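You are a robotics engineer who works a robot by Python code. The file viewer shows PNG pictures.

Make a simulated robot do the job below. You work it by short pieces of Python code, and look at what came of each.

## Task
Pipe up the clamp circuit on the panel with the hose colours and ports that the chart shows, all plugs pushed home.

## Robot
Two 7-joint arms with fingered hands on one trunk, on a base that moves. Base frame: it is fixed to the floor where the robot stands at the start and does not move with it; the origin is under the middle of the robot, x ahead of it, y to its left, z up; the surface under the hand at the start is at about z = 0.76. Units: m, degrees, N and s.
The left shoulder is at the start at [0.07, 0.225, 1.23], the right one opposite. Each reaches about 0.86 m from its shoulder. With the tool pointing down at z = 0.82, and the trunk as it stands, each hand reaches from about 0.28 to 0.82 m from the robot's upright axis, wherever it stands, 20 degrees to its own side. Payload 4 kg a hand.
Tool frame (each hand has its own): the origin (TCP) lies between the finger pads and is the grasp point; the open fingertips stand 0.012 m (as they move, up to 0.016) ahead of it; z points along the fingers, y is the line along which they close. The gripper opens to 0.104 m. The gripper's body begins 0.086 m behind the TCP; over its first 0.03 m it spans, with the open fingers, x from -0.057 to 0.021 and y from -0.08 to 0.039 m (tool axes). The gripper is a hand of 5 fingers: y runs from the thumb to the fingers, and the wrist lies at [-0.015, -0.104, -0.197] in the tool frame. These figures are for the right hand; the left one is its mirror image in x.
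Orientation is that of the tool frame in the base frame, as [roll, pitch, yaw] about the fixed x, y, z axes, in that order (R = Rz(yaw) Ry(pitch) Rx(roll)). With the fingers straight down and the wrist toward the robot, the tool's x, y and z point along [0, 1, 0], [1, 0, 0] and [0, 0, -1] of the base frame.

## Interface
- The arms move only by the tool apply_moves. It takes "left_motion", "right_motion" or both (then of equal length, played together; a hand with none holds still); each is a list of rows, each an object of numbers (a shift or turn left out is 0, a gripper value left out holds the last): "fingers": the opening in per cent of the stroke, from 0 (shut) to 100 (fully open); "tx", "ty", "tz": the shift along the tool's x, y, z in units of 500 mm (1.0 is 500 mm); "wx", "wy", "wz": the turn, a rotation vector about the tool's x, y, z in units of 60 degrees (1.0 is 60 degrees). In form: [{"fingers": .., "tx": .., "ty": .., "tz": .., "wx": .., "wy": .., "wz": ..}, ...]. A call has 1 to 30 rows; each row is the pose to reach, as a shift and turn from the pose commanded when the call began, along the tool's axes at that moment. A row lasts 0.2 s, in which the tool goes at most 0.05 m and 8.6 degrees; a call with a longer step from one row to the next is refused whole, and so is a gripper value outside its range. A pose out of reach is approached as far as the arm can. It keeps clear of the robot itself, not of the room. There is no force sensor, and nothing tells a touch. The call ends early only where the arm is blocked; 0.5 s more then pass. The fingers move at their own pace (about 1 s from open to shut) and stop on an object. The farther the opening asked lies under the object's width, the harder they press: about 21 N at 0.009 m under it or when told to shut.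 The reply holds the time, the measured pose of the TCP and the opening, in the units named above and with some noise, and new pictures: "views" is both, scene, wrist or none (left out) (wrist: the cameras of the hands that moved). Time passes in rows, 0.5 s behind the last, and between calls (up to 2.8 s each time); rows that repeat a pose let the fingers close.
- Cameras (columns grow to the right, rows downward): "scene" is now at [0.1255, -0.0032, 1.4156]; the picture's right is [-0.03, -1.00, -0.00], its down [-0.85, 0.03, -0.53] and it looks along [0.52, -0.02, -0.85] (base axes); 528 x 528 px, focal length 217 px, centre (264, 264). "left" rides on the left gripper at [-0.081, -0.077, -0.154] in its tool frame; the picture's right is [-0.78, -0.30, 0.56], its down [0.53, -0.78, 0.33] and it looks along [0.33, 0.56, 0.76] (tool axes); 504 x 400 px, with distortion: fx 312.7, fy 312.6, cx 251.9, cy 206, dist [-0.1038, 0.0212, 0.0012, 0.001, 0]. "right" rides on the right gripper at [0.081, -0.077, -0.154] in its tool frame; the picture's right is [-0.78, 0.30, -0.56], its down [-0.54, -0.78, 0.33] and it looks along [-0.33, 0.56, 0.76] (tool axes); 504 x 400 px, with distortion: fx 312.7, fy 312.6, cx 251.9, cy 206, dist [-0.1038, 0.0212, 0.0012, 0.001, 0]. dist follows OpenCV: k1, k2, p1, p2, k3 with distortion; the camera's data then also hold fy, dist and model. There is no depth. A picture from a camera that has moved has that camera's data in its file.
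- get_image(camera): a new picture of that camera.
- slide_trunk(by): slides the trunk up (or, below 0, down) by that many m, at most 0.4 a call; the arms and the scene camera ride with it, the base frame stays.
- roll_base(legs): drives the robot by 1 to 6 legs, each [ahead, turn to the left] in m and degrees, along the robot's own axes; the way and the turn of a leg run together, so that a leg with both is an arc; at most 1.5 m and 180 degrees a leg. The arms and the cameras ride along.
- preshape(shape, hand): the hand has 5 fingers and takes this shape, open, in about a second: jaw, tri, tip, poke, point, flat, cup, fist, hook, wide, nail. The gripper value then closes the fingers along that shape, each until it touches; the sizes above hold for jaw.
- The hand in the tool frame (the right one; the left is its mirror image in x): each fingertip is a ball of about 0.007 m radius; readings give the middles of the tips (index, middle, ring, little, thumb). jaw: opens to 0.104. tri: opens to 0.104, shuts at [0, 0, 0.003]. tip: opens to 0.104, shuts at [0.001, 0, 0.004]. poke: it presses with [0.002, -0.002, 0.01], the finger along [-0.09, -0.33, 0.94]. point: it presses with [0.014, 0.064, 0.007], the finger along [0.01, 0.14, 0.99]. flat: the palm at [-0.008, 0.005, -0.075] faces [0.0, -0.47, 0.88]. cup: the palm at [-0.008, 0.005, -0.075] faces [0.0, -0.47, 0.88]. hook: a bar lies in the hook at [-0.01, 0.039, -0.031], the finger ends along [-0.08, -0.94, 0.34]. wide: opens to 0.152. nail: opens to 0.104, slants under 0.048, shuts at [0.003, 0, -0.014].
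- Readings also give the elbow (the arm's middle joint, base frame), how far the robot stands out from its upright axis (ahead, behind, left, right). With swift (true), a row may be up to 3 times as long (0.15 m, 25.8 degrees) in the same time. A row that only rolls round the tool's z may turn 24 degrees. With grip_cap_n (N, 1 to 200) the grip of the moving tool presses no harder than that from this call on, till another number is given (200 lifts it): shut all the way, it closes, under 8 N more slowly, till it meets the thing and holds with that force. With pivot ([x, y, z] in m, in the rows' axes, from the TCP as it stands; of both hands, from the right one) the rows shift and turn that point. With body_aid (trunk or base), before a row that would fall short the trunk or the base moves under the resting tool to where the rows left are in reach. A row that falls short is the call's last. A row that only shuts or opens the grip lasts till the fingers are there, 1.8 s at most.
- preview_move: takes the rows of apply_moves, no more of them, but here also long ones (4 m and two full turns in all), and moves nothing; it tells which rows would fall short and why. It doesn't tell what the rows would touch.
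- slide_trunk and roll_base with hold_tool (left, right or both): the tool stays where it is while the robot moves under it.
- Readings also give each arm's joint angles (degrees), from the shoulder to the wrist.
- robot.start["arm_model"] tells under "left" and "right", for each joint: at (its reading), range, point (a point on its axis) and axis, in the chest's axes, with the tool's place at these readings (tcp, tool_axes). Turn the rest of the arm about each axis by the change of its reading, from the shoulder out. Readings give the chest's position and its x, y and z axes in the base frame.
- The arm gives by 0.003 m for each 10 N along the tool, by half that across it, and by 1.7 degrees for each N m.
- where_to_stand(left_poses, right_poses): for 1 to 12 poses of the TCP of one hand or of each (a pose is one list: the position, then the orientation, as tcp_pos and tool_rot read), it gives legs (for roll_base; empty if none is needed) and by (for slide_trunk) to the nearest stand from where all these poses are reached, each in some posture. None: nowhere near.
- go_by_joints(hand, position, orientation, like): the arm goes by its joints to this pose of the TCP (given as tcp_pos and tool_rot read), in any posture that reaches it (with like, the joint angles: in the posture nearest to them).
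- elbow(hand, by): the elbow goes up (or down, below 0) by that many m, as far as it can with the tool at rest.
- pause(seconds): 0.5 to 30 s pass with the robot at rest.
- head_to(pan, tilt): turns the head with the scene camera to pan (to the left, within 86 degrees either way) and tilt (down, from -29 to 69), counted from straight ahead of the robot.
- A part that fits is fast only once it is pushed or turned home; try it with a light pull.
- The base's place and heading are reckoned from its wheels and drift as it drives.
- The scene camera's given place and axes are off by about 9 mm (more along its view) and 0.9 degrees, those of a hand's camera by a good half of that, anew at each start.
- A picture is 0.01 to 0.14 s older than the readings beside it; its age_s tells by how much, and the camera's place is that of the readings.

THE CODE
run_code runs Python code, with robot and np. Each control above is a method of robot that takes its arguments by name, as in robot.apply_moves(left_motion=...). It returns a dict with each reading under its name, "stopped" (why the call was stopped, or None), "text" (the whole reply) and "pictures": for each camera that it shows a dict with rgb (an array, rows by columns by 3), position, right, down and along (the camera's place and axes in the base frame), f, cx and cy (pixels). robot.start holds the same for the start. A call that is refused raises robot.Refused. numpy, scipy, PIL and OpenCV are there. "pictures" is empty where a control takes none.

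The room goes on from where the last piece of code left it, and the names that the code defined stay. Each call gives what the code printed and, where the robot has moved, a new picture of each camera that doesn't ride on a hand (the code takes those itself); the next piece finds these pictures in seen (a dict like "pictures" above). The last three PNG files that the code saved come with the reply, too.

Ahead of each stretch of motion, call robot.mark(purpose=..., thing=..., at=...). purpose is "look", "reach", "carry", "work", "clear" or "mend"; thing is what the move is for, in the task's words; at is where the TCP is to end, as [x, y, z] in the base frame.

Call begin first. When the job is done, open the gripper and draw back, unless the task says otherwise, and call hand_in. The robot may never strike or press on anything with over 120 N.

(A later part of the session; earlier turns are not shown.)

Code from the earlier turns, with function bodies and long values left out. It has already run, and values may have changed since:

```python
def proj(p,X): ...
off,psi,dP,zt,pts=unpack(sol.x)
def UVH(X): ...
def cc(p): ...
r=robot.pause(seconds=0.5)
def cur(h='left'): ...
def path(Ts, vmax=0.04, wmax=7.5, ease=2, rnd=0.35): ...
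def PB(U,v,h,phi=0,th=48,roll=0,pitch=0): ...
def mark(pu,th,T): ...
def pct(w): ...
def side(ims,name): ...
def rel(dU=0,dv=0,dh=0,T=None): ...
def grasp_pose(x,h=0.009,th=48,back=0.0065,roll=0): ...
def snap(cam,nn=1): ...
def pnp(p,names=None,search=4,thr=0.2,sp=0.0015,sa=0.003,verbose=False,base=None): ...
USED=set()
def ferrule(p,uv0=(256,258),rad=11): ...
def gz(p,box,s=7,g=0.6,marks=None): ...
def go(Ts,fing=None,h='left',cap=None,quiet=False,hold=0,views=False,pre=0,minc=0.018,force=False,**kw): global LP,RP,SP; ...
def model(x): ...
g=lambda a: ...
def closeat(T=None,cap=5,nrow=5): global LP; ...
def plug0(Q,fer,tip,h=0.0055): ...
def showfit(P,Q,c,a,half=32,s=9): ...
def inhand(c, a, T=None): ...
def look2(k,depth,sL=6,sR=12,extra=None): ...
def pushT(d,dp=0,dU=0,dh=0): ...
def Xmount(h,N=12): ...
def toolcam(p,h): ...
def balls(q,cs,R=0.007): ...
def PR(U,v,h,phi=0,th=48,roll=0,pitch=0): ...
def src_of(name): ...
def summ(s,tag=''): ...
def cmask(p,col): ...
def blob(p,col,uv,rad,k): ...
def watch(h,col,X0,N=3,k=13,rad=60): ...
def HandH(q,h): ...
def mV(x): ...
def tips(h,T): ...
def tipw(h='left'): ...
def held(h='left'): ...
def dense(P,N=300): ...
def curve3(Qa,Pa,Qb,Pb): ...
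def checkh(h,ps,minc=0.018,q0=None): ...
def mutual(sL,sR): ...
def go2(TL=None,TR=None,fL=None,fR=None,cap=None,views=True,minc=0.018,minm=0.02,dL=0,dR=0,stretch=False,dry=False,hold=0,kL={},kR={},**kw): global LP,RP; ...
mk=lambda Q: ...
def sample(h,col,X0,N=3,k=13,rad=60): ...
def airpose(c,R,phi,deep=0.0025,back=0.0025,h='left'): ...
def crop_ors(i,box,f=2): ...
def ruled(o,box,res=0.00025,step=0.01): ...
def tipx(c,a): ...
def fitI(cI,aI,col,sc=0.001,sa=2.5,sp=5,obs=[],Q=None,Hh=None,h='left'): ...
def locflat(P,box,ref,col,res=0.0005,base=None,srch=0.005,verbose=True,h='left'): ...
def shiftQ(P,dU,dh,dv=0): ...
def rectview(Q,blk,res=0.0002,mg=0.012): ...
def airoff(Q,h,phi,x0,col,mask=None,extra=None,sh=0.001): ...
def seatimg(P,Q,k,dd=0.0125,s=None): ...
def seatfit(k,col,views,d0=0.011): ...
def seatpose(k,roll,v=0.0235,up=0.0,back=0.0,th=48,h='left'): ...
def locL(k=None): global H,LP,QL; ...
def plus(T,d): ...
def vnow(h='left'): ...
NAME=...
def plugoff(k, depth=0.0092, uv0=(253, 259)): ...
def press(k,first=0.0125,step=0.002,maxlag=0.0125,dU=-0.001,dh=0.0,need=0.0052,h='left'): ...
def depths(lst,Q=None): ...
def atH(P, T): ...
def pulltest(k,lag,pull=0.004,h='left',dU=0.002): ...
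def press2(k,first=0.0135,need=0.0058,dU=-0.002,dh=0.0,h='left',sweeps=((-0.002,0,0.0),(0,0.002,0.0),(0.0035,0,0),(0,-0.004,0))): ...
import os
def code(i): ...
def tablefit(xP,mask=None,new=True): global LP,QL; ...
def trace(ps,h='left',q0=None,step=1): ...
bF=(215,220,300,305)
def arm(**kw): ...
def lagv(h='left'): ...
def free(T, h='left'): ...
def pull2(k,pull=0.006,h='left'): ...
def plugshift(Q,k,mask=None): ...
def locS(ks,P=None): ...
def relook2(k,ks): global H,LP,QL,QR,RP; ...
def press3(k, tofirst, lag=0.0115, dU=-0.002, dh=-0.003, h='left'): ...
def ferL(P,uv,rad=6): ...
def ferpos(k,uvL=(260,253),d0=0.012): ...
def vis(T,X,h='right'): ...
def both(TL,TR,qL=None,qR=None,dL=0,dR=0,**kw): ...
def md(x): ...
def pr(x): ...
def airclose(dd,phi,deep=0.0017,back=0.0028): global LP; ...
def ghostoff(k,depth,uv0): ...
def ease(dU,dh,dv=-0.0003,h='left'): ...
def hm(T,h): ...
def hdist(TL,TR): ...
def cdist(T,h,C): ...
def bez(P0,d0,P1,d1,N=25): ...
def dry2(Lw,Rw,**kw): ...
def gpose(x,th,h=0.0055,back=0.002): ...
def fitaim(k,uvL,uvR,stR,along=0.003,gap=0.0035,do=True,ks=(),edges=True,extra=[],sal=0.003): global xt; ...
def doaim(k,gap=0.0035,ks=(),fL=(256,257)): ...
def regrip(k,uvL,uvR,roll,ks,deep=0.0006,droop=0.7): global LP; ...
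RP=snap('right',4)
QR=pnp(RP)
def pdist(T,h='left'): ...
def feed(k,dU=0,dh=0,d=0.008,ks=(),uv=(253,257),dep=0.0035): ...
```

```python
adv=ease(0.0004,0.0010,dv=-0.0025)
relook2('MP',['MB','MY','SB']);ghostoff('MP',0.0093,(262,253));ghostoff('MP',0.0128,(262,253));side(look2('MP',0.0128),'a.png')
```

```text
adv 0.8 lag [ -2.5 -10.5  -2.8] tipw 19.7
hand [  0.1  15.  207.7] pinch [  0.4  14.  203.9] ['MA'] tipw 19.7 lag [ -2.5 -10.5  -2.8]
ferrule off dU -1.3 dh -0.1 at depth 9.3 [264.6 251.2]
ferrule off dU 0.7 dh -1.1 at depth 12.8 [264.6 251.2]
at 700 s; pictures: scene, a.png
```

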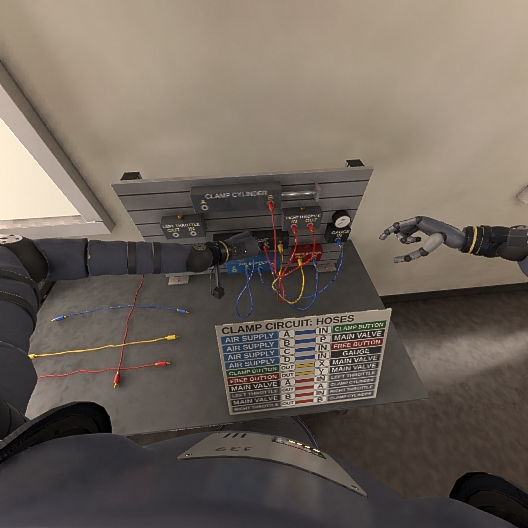

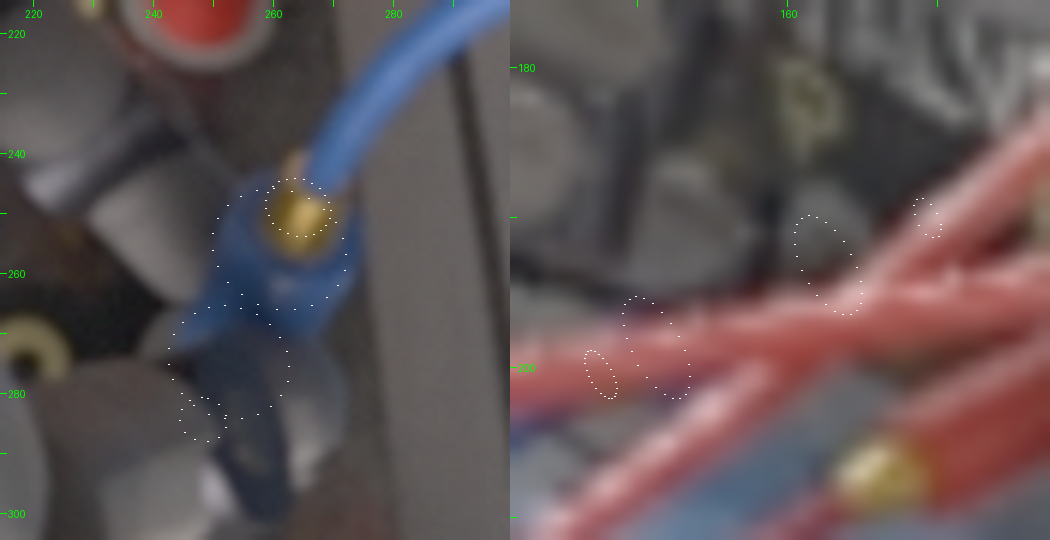

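```python
adv=ease(-0.0012,0.0008,dv=-0.0015)
relook2('MP',['MB','MY','SB']);ghostoff('MP',0.0093,(264,251));ghostoff('MP',0.0128,(264,251));side(look2('MP',0.0128),'a.png')
```

```text
adv 5.5 lag [-3.5 -6.6 -2.4] tipw 19.7
hand [ -0.4  12.2 208.5] pinch [ -0.   11.2 204.7] ['MA'] tipw 19.7 lag [-3.5 -6.6 -2.4]
ferrule off dU -3.5 dh 1.8 at depth 9.3 [264.  251.3]
ferrule off dU -1.4 dh 0.8 at depth 12.8 [264.  251.3]
at 701 s; pictures: scene, a.png
```

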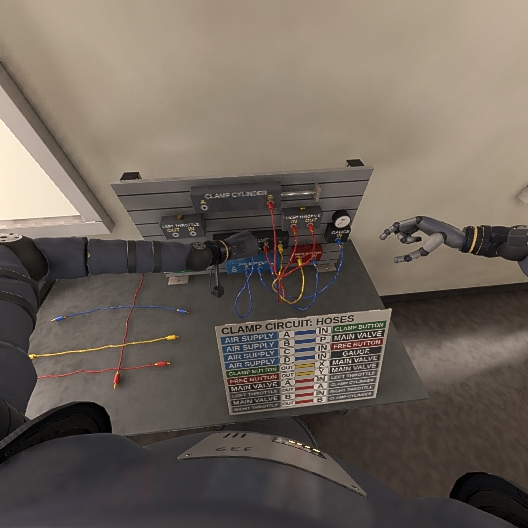

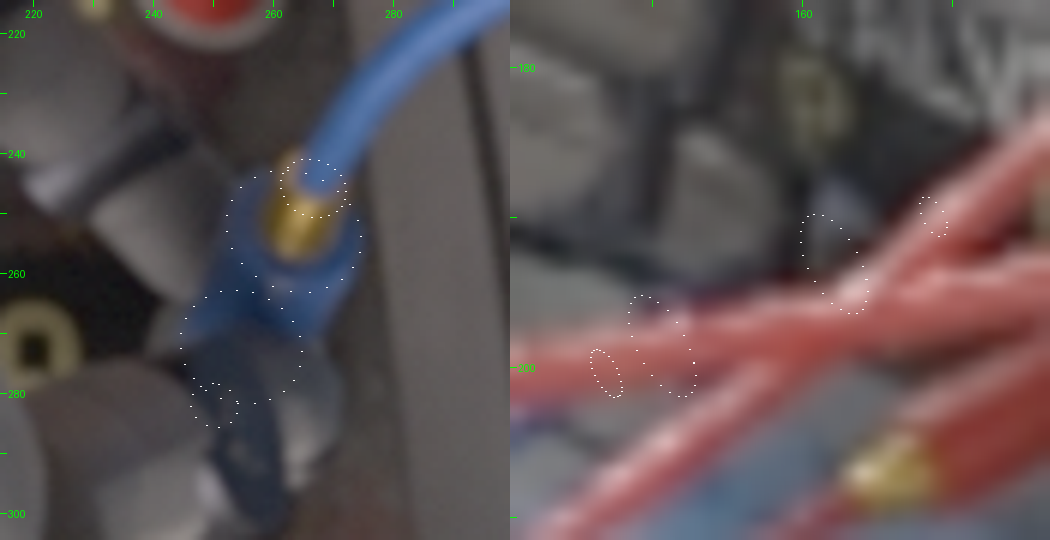

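```python
pull2('MP',0.007)
relook2('MP',['SB','MB'])
side(look2('MP',0.0128),'a.png')
```

```text
came back 5.6 lag [-0.7  1.4 -3.3] tips [-1.   6.   3.3  3.2 -6.1  1. ]
hand [  0.1  16.9 211.2] pinch [  0.2  14.6 210.4] ['MA'] tipw 12.1 lag [-0.7  1.4 -3.3]
at 703 s; pictures: scene, a.png
```

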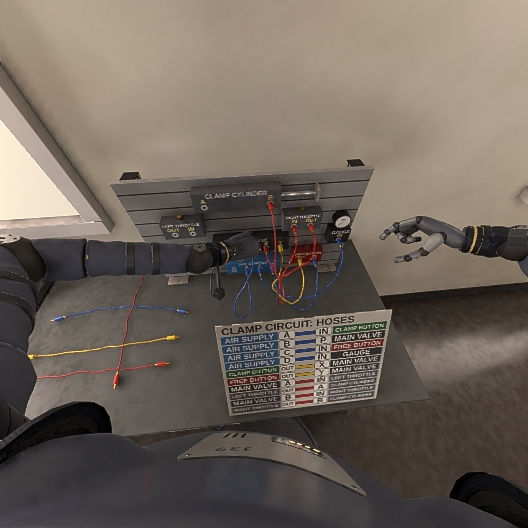

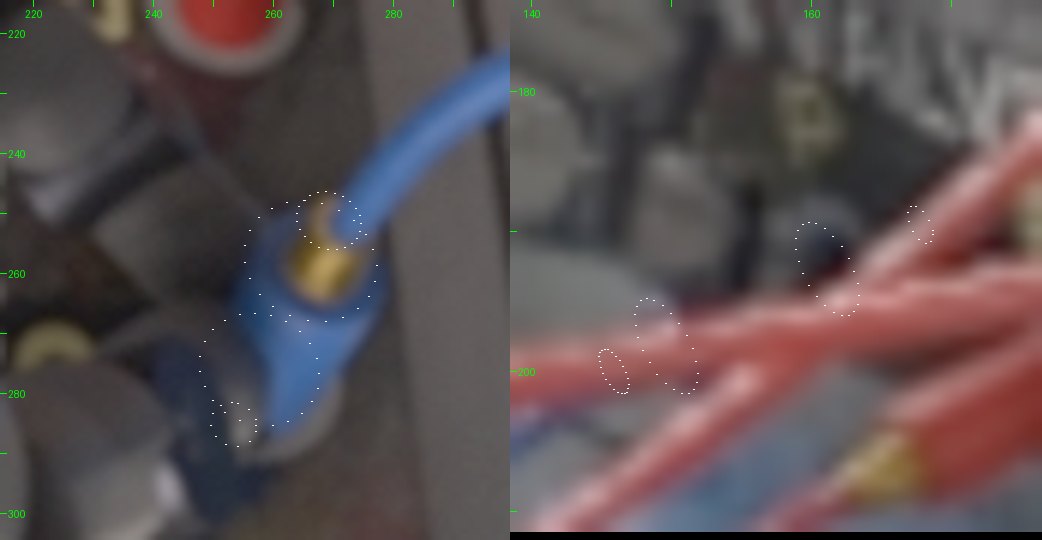

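```python
USED.add('MP')
T=rel(-0.004,0.014,0.03)
mark('clear','let go of the plug in MAIN VALVE IN',T)
go([free(rel(0,0,0)),free(T)],fing=pct(0.023),pre=2,cap=5,views=True,vmax=0.012,minc=0.012)
LP=snap('left',3);QL=pnp(LP,names=[j for j in pts if j not in USED]);print(QL.get('f_'))
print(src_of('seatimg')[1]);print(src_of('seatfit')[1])
from PIL import Image
Image.fromarray(LP['rgb']).resize((1008,800),Image.LANCZOS).save('a.png')
```

```text
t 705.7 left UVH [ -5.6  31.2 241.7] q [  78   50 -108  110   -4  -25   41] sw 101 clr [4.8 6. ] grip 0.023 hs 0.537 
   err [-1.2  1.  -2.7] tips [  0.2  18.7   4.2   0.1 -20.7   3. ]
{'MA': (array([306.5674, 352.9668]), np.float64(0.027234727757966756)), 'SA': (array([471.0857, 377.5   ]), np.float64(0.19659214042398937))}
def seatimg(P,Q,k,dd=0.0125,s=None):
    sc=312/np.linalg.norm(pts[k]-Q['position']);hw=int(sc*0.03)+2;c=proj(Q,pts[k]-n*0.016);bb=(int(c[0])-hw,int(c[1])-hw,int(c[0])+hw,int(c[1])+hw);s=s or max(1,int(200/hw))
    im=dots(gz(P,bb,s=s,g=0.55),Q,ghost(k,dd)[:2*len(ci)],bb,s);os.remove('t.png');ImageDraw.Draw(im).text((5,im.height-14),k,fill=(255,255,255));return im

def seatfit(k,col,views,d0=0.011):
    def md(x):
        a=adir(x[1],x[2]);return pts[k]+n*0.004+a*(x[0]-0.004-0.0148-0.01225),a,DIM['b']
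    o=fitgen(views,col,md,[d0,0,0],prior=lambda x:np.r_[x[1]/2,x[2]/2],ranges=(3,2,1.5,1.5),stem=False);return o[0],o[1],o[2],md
at 706 s; pictures: scene, a.png
```

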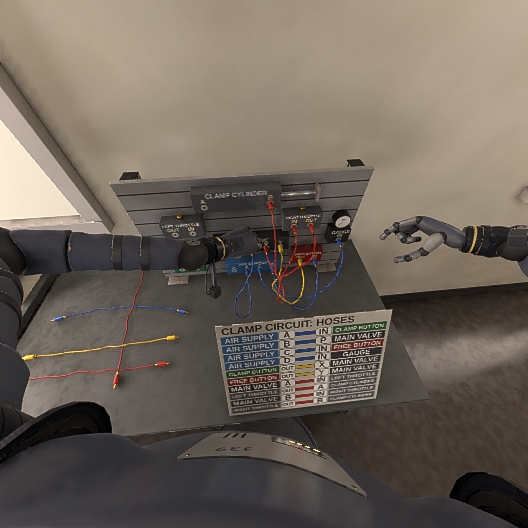

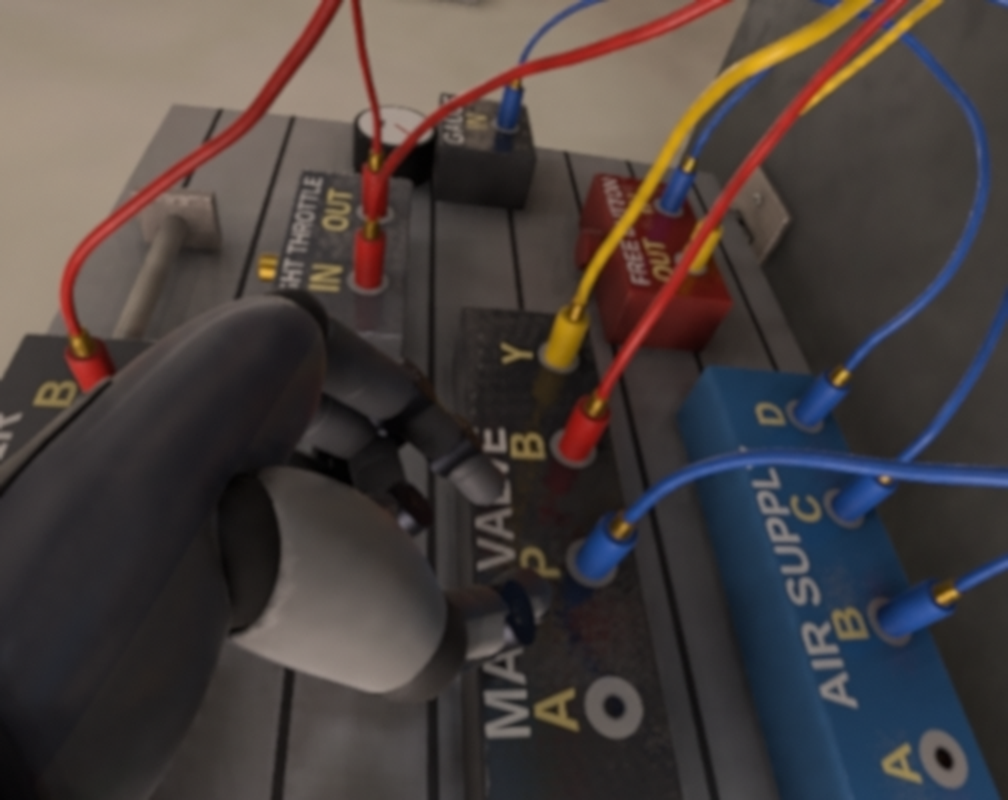

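```python
depths([('MP','b'),('MB','r'),('SB','b'),('SC','b'),('MY','y')],QL)
side([seatimg(LP,QL,k,0.013) for k in ['MP','MB','SB','MY']],'a.png')
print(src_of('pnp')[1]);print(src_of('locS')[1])
```

```text
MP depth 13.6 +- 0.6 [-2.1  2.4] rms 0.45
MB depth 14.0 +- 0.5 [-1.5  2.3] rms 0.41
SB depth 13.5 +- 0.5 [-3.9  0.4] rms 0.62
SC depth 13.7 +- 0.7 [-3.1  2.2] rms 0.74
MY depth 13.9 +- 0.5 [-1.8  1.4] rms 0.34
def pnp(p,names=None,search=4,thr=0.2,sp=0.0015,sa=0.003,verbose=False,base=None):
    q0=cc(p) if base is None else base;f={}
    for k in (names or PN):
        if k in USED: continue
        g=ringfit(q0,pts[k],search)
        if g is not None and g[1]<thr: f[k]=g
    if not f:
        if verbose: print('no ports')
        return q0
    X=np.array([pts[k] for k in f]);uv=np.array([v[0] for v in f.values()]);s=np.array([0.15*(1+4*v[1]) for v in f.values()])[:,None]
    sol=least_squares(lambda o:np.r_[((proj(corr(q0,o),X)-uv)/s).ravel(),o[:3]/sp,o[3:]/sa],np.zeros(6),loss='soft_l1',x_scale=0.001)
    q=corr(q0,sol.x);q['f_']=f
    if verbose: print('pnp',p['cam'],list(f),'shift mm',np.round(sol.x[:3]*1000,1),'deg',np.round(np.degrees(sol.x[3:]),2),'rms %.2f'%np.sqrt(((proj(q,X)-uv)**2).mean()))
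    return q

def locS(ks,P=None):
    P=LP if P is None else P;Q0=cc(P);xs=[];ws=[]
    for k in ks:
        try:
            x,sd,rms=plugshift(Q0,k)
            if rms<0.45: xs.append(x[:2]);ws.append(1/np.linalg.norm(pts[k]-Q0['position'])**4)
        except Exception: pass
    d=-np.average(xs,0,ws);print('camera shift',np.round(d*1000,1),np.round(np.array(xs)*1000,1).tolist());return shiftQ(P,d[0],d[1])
at 706 s; pictures: a.png
```

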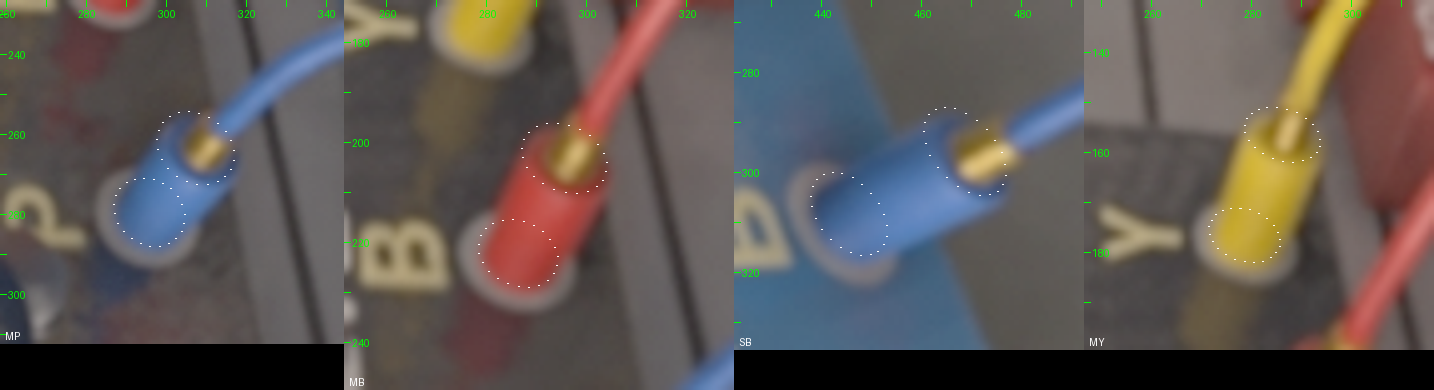

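```python
import itertools
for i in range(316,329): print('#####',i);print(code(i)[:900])
SP=snap('scene',6);QS=cc(SP)
gz(SP,(15,270,205,410),s=8).save('a.png');os.remove('t.png')
```

```text
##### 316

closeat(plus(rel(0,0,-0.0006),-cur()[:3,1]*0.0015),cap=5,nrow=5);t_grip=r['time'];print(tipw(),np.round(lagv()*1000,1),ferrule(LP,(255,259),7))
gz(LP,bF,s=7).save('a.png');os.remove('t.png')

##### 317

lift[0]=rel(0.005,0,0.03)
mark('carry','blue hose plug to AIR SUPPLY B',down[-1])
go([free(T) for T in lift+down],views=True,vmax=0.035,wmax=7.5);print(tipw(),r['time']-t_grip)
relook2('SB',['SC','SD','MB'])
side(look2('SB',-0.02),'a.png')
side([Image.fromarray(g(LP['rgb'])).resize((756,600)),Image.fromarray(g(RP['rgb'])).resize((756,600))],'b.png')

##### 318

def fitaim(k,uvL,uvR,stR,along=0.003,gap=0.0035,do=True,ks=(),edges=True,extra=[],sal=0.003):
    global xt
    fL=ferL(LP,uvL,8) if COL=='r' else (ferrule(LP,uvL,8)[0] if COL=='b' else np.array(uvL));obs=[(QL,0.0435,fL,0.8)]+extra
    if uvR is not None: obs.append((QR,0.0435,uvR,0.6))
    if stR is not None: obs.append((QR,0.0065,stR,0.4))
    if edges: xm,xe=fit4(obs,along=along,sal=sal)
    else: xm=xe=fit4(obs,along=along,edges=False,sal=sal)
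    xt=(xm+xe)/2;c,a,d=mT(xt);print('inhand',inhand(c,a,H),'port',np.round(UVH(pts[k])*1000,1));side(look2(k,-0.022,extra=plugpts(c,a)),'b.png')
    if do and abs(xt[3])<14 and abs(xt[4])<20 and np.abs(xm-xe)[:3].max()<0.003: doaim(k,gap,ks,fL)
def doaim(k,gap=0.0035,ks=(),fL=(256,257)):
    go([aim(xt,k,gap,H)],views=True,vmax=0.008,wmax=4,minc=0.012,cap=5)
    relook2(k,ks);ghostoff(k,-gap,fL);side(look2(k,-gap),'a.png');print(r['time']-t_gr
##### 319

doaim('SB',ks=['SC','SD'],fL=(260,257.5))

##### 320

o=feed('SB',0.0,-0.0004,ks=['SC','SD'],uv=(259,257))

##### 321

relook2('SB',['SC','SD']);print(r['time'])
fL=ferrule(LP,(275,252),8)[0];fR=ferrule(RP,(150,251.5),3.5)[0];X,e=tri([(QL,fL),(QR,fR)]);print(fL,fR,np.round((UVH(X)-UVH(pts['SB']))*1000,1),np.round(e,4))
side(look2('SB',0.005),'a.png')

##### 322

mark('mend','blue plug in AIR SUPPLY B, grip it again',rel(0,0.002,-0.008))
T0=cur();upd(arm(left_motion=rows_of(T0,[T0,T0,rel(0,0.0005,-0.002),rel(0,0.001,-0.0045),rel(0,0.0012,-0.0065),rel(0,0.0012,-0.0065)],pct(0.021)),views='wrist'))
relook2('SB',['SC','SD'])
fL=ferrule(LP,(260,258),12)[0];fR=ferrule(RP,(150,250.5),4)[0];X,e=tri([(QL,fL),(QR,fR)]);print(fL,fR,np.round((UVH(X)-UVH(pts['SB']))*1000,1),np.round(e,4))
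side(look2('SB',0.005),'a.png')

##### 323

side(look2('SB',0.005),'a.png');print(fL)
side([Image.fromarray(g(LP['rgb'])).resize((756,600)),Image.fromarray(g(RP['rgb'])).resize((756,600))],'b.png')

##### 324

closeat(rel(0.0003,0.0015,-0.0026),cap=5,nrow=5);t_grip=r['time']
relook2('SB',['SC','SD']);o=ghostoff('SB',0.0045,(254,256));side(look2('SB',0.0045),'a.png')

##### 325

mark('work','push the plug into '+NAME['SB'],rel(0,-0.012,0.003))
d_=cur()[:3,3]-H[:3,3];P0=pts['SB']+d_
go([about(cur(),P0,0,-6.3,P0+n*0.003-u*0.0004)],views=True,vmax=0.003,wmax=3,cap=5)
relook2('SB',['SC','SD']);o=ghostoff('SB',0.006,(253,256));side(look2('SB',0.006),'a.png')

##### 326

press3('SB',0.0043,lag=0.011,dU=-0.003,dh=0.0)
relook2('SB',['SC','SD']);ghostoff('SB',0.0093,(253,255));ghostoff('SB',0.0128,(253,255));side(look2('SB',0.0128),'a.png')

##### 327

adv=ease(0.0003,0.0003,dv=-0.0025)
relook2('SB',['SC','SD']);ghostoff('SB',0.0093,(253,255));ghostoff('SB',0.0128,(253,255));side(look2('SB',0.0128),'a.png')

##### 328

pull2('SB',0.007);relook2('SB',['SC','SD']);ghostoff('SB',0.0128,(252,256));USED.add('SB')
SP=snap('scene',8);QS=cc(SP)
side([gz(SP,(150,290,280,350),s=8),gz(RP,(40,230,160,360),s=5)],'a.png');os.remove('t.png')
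at 706 s; pictures: a.png
```

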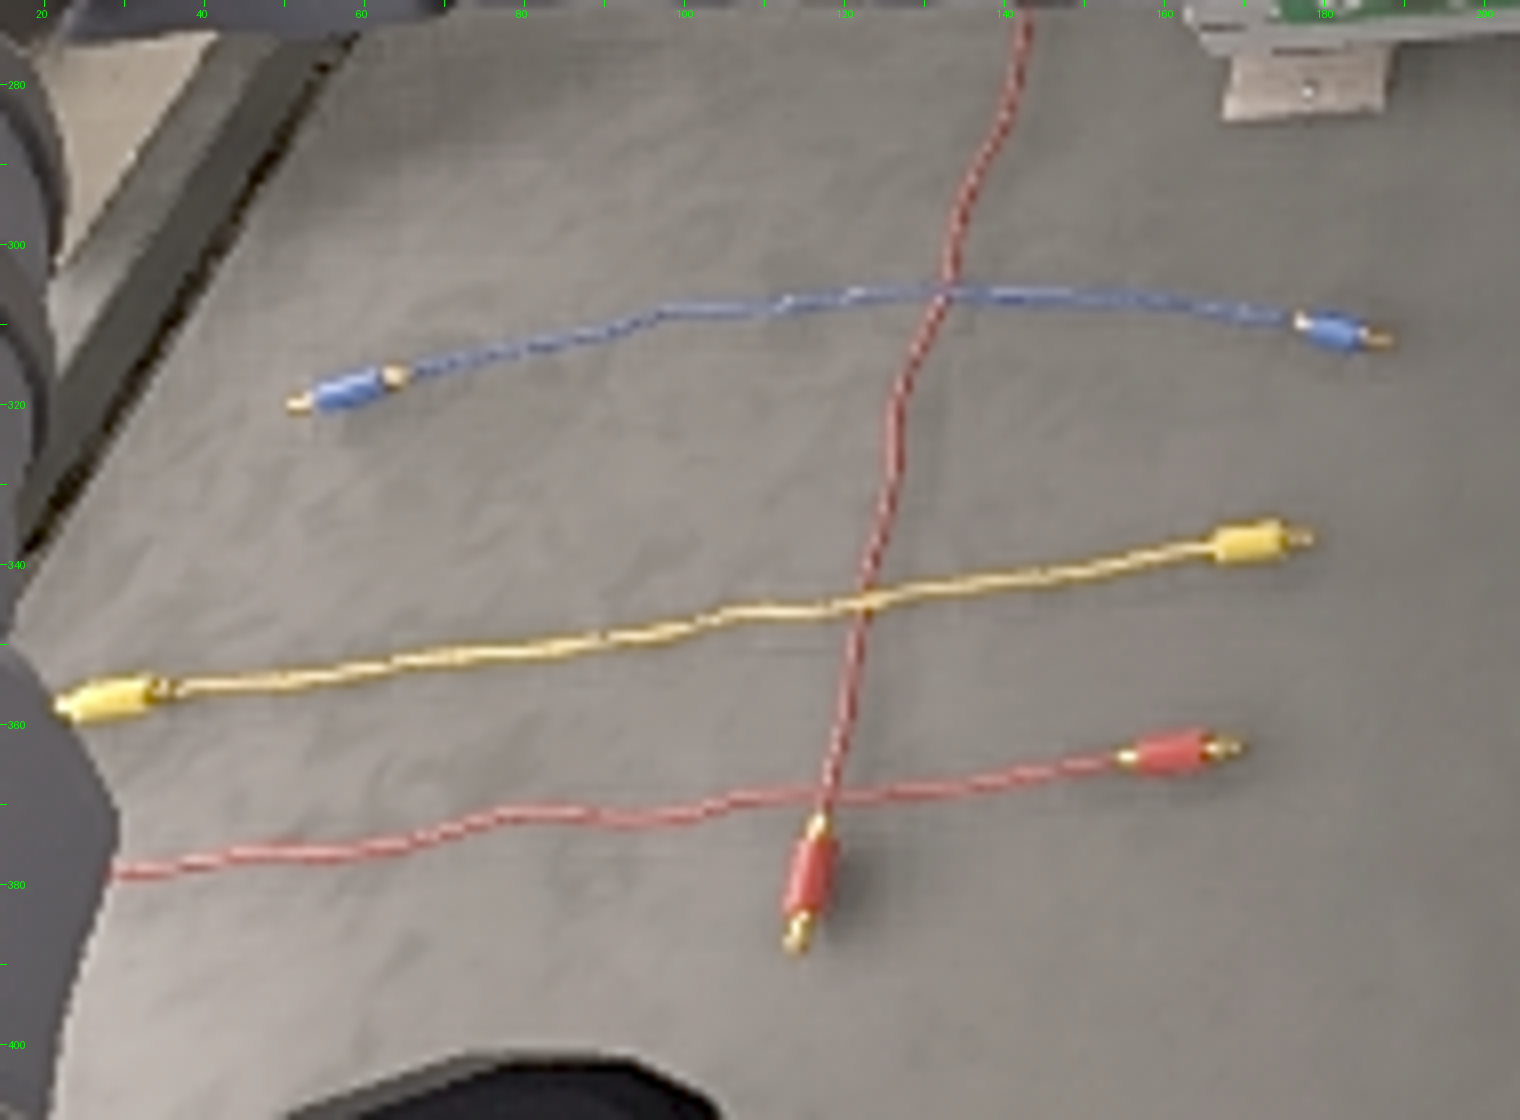

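```python
COL='b'
xP,L_=plug0(QS,(64,316.3),(50.8,320.1));print(xP,L_,plug0(QS,(177,309.5),(188.3,312)))
Tg=grasp_pose(xP,h=0.0058,back=0.0055);Th=rel(0,0,0.042,Tg)
way=[PB(-0.10,0.06,0.245,5,48,10),PB(-0.30,0.09,0.22,32,48,3),PB(-0.52,0.10,0.16,70),PB(-0.67,0.095,0.085,98),Th]
s=trace(path([cur()]+way+[Tg],vmax=0.045,wmax=8),step=2);q0=s[-1][0]
Uk,_,hk=UVH(pts['SA'])
lift=[rel(0.005,0,0.03,Tg),PB(-0.70,0.10,0.14,100,48,0,14),PB(-0.65,0.11,0.27,82,48,0,38),PB(-0.555,0.115,0.39,52,48,0,58),PB(-0.45,0.115,0.475,22,48,0,66),PB(-0.37,0.11,0.495,4,48,0,63)]
down=[PB(-0.29,0.10,0.44,-3,48,0,52),PB(-0.19,0.075,0.30,0,48,3,28),PB(-0.11,0.058,0.17,0,48,5,5),PB(Uk,0.053,hk+0.006,0,48,5,-4)]
s=trace(path([Tg]+lift+down,vmax=0.035,wmax=7.5),q0=q0,step=2)
```

```text
[ -0.7188   0.0883 104.5561] 0.04217450384733726 (array([  -0.2776,    0.1048, -108.7326]), np.float64(0.04554097045892331))
0 [-20  35 242] True [  78   52 -108  112   -5  -26   40] [4.4 6.6] 100
2 [-90  56 243] True [  77   64 -109  121  -10  -29   39] [5.4 9.4] 102
4 [-176   71  236] True [  74   75 -110  127  -13  -35   39] [ 9.4 11.7] 105
6 [-262   84  225] True [  72   84 -111  129  -15  -40   42] [13.6 13.2] 109
8 [-348   92  207] True [  70   90 -113  126  -17  -44   48] [17.3 13.8] 114
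10 [-432   96  184] True [  68   92 -114  120  -16  -48   56] [21.  22.6] 119
12 [-516   99  159] True [  67   91 -116  110  -11  -51   63] [25.6 21.7] 124
14 [-596   97  122] True [  65   85 -117   95   -4  -51   71] [ 31.7 100. ] 130
16 [-672   93   79] True [  61   75 -119   73    8  -46   79] [ 33.2 100. ] 139
18 [-712   87   20] True [  50   61 -121   46   17  -36   84] [30.9 31.9] 151
0 [-712   87   17] True [  50   60 -121   45   18  -36   85] [30.7 31.8] 151
2 [-705   92   74] True [  59   70 -122   63   13  -48   78] [32.6 34.3] 144
4 [-697  100  142] True [  68   78 -123   78    5  -61   69] [ 33.3 100. ] 136
6 [-674  105  207] True [  72   86 -123   92   -9  -72   60] [ 33.3 100. ] 130
8 [-647  110  270] True [  74   93 -122  104  -24  -77   51] [ 33.3 100. ] 126
10 [-609  112  321] True [  73  100 -121  113  -40  -76   46] [ 33.3 100. ] 125
12 [-570  114  371] True [  72  107 -118  119  -57  -70   45] [ 33.3 100. ] 124
14 [-524  115  415] True [  70  114 -114  123  -73  -62   51] [ 33.3 100. ] 122
16 [-474  115  455] True [  68  118 -109  125  -89  -56   63] [ 33.3 100. ] 120
18 [-415  113  483] True [  66  119 -101  127 -103  -51   78] [ 33.3 100. ] 117
20 [-348  107  479] True [  63  116  -95  129 -110  -45   87] [30.  18.3] 115
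22 [-293  100  438] True [  62  109  -96  132 -105  -38   83] [25.  17.4] 114
24 [-251   90  385] True [ 62 100 -99 132 -89 -32  70] [20.1 16.3] 112
26 [-211   80  329] True [  61   90 -100  131  -70  -31   56] [15.9 15. ] 110
28 [-173   71  272] True [  61   80 -101  126  -54  -30   47] [12.9 13.4] 107
30 [-137   64  214] True [  61   70 -103  119  -41  -28   44] [11.  11.6] 105
32 [-103   57  154] True [  61   60 -105  110  -33  -25   46] [9.1 9.7] 104
34 [-77  54 103] True [  59   52 -105  101  -30  -22   48] [9.  8.5] 103
at 706 s; pictures: none, as the robot has not moved
```

```python
mark('reach','blue hose for AIR SUPPLY A and CLAMP BUTTON IN',Tg)
go([free(T) for T in way],fing=pct(0.023),views=True,cap=5,vmax=0.045,wmax=8)
x1,i1=tablefit(xP)
side([i1,Image.fromarray(g(LP['rgb'])).resize((756,600))],'a.png')
```

```text
t 709.9 left UVH [-714.5   86.4   50.3] q [  56   66 -121   54   17  -39   80] sw 147 clr [32.  33.8] grip 0.023 hs 0.536 
   err [-0.7 -0.2  2. ] tips [  0.2  18.7   4.2   0.1 -20.7   3. ]
fit [ -0.7195   0.0885 103.4529] sd [0.0003 0.0001 0.8571] rms 0.45 inhand [  2.6   0.1 -43. ]
at 710 s; pictures: scene, a.png
```

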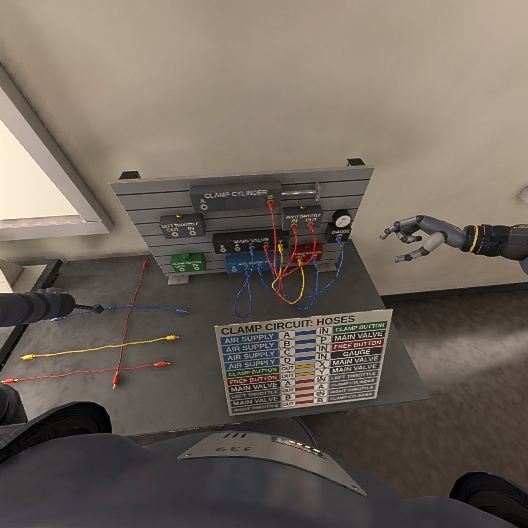

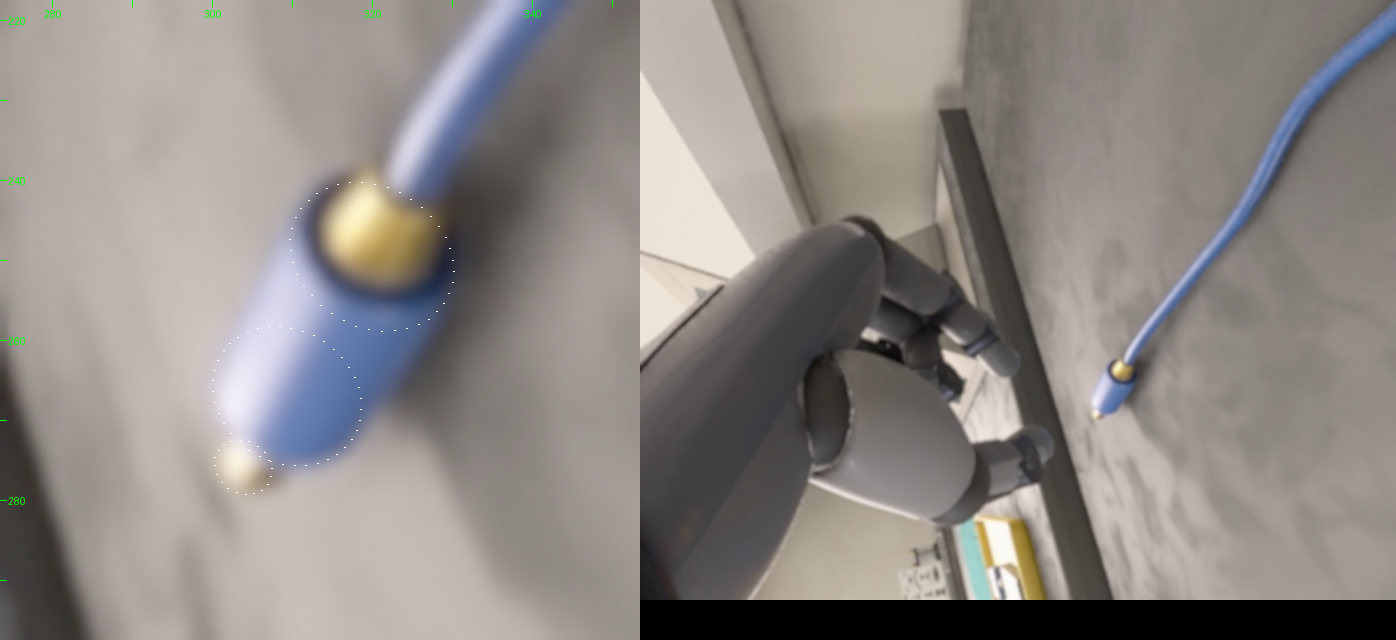

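```python
Tg=grasp_pose(x1,h=0.0058,back=0.0058)
go([free(rel(0,0,0.02,Tg)),free(Tg)],views=True,vmax=0.015,minc=0.012)
LP=snap('left',2);QL=cc(LP);c,a,d=model(x1);print(inhand(c,a),ferrule(LP,(255,259),7),np.round(lagv()*1000,1))
showfit(LP,QL,c,a,half=45,s=7).save('a.png')
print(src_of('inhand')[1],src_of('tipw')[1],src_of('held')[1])
```

```text
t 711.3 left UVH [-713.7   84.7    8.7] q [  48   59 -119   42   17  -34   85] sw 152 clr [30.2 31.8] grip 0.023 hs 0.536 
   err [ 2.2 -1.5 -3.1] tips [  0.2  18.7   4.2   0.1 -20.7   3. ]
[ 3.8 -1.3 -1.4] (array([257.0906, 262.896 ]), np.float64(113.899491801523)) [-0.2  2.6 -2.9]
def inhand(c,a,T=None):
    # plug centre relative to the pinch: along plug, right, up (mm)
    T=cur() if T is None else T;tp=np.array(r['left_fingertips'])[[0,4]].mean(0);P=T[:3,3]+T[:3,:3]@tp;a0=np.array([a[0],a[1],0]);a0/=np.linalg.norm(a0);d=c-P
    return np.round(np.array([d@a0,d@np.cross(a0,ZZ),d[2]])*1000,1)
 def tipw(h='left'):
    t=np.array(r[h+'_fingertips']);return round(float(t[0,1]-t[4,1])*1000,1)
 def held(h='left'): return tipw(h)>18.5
at 711 s; pictures: scene, a.png
```

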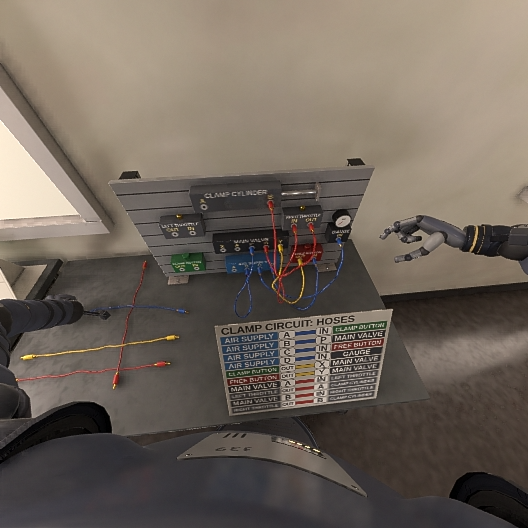

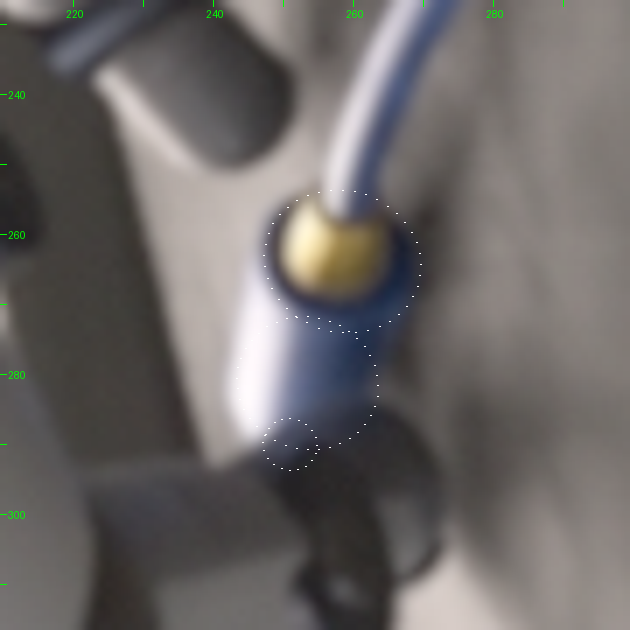

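```python
closeat(plus(rel(0,0,-0.0009),-cur()[:3,1]*0.0014),cap=5,nrow=5);t_grip=r['time'];print(tipw(),np.round(lagv()*1000,1),ferrule(LP,(255,259),7))
gz(LP,bF,s=7).save('a.png');os.remove('t.png')
```

```text
t 712.7 left UVH [-714.5   85.8    9.4] q [  48   59 -119   42   17  -34   85] sw 153 clr [30.3 31.9] grip 0.0072 hs 0.536 
tips [ -0.4  10.4   5.7  -0.2 -12.7   2.5]
23.1 [ 1.   2.9 -4.5] (array([256.4868, 257.8654]), np.float64(121.30527954736391))
at 713 s; pictures: scene, a.png
```

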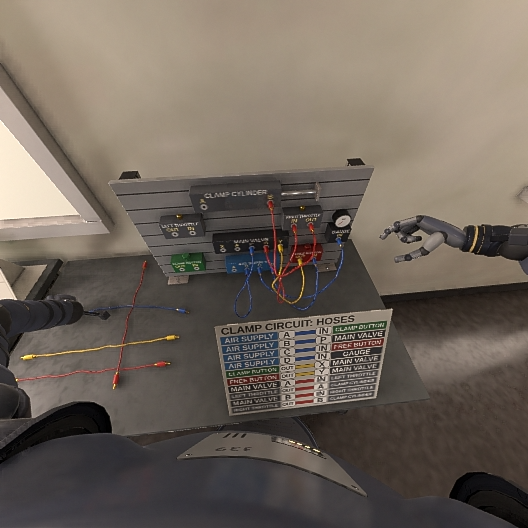

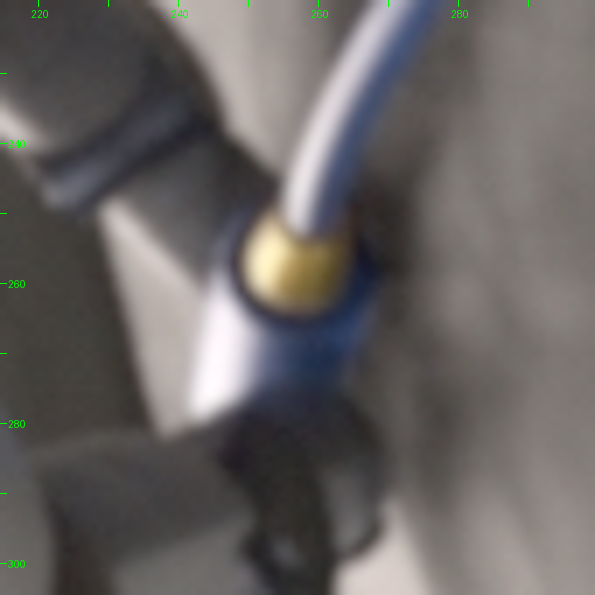

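```python
lift[0]=rel(0.005,0,0.03)
mark('carry','blue hose plug to AIR SUPPLY A',down[-1])
go([free(T) for T in lift+down],views=True,vmax=0.035,wmax=7.5);print(tipw(),r['time']-t_grip)
relook2('SA',['SB','SC','MP'])
side(look2('SA',-0.02),'a.png')
side([Image.fromarray(g(LP['rgb'])).resize((756,600)),Image.fromarray(g(RP['rgb'])).resize((756,600))],'b.png')
```

```text
t 721.1 left UVH [-71.9  53.2  94.9] q [  58   51 -103   99  -28  -20   46] sw 102 clr [9.1 8.1] grip 0.0054 hs 0.539 
   err [ 1.4  3.  -2.3] tips [ -1.5  10.4   4.4   0.3 -12.6   3.4]
23.0 8.399999999999977
Traceback (most recent call last):
  File "code360", line 4, in <module>
    relook2('SA',['SB','SC','MP'])
    ~~~~~~~^^^^^^^^^^^^^^^^^^^^^^^
  File "code259", line 6, in relook2
    if not QL.get('f_'): QL=locS(ks)
                            ~~~~^^^^
  File "code258", line 10, in locS
    d=-np.average(xs,0,ws);print('camera shift',np.round(d*1000,1),np.round(np.array(xs)*1000,1).tolist());return shiftQ(P,d[0],d[1])
       ~~~~~~~~~~^^^^^^^^^
ZeroDivisionError: Weights sum to zero, can't be normalized
at 721 s; pictures: scene
```

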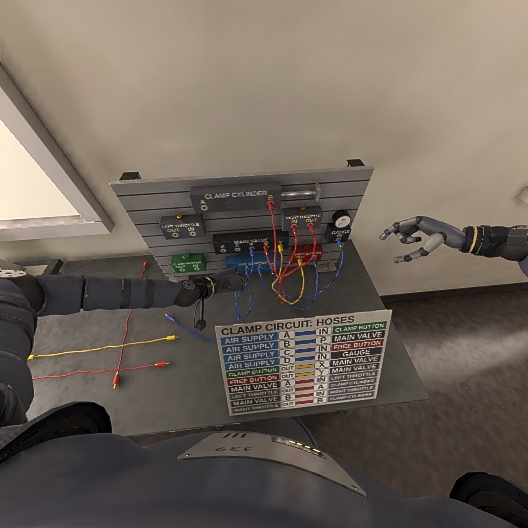

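```python
side([Image.fromarray(g(LP['rgb'])).resize((1008,800),Image.BICUBIC),Image.fromarray(g(RP['rgb'])).resize((1008,800),Image.BICUBIC)],'b.png')
Image.fromarray(g(LP['rgb'])).resize((1008,800),Image.BICUBIC).save('b.png');Image.fromarray(g(RP['rgb'])).resize((1008,800),Image.BICUBIC).save('a.png')
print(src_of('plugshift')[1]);print(QR.get('f_'))
Q0=cc(LP)
for k in ['SB','SC','SD','MP','MB','FO']:
    try: print(k,plugshift(Q0,k),proj(Q0,pts[k]))
    except Exception as e: print(k,e)
```

```text
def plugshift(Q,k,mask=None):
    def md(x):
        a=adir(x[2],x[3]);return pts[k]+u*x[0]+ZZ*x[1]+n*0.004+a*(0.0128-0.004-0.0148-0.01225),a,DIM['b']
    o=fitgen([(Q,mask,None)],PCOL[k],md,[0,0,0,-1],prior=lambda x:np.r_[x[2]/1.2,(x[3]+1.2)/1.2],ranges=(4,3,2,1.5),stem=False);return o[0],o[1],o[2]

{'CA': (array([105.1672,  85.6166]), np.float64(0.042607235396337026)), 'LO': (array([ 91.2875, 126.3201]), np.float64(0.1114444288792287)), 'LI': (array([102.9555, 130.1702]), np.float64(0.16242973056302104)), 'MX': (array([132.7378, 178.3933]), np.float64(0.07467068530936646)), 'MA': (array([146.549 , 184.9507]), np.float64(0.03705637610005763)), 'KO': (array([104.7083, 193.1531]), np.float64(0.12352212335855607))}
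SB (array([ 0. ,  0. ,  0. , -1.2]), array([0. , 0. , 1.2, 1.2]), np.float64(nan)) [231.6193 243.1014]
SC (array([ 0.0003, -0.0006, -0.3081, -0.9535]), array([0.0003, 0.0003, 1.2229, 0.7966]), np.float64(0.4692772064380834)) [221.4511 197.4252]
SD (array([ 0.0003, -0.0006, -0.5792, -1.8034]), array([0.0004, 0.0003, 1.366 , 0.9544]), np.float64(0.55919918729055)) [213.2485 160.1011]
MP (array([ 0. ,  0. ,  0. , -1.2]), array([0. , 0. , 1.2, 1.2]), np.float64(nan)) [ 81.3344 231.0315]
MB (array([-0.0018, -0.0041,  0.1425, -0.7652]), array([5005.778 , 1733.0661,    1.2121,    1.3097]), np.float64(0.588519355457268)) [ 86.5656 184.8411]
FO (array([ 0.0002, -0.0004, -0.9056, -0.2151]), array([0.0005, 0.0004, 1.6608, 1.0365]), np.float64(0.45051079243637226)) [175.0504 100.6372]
at 721 s; pictures: b.png, a.png
```

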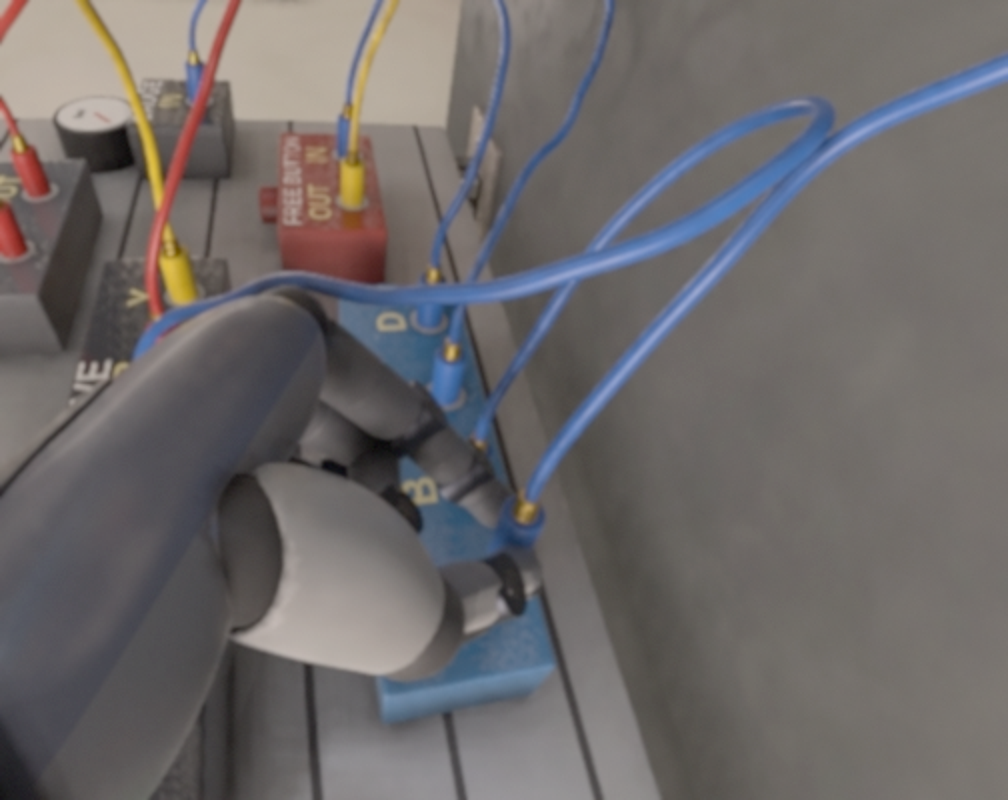

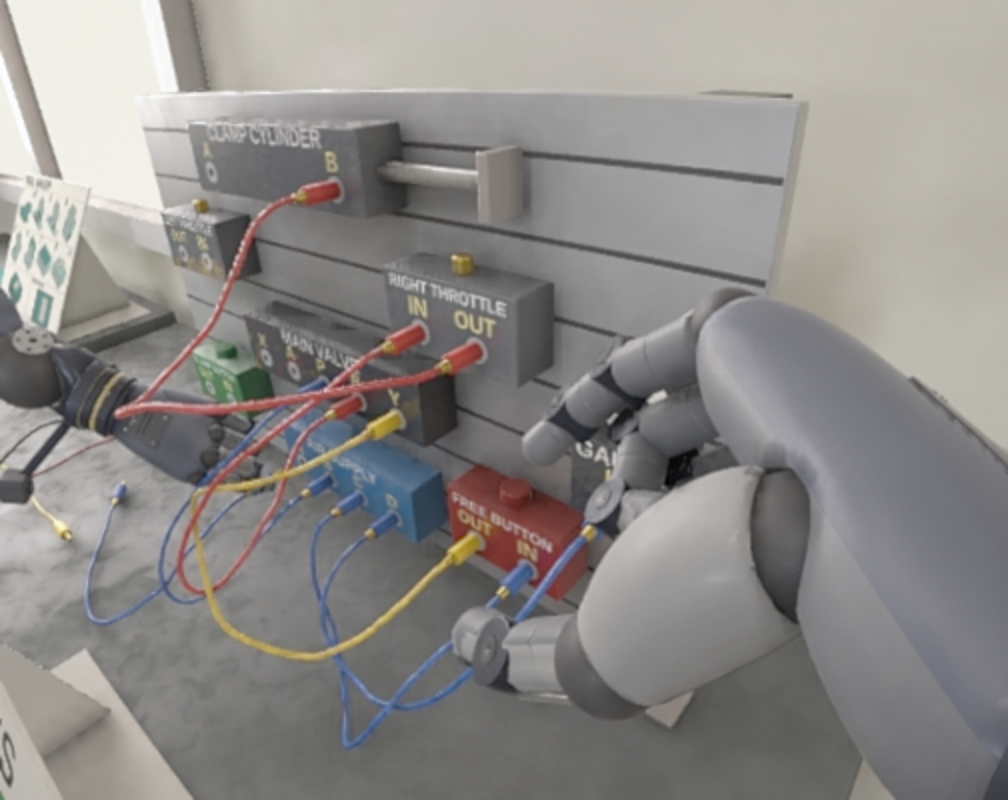

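```python
def locS(ks,P=None):
    P=LP if P is None else P;Q0=cc(P);xs=[];ws=[]
    for k in ks:
        try:
            x,sd,rms=plugshift(Q0,k)
            if rms<0.62 and sd[0]<0.001 and sd[0]>0: xs.append(x[:2]);ws.append(1/np.linalg.norm(pts[k]-Q0['position'])**4/max(rms,0.3)**2)
        except Exception: pass
    if not xs: print('no reference');return Q0
    d=-np.average(xs,0,ws);print('camera shift',np.round(d*1000,1),np.round(np.array(xs)*1000,1).tolist());return shiftQ(P,d[0],d[1])
KS=['SC','SD','FO']
relook2('SA',KS)
side(look2('SA',-0.02),'a.png')
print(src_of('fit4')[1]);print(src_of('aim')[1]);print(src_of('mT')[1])
```

```text
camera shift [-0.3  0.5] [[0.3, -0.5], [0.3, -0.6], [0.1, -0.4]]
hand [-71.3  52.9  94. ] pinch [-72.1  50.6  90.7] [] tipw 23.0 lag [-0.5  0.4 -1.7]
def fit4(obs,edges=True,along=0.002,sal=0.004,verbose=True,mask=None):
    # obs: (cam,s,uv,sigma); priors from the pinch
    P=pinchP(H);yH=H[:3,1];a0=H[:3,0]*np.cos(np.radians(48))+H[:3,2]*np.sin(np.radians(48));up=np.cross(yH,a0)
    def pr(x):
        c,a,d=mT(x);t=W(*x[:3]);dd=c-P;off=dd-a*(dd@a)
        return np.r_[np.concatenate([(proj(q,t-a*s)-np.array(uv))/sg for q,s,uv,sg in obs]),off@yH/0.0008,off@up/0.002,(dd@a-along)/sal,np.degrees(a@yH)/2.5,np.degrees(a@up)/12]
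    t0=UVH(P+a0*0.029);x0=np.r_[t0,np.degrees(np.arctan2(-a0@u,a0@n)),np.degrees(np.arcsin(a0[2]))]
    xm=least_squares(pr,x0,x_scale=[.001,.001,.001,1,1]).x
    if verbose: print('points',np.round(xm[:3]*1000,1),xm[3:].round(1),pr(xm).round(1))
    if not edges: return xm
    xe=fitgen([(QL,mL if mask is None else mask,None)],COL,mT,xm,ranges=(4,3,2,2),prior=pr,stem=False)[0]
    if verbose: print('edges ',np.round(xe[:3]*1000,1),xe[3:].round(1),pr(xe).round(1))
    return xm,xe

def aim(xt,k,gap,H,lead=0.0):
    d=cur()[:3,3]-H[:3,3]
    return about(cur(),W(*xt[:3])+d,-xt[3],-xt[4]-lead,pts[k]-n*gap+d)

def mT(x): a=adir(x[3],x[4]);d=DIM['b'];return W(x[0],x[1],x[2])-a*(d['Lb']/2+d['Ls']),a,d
at 721 s; pictures: a.png
```

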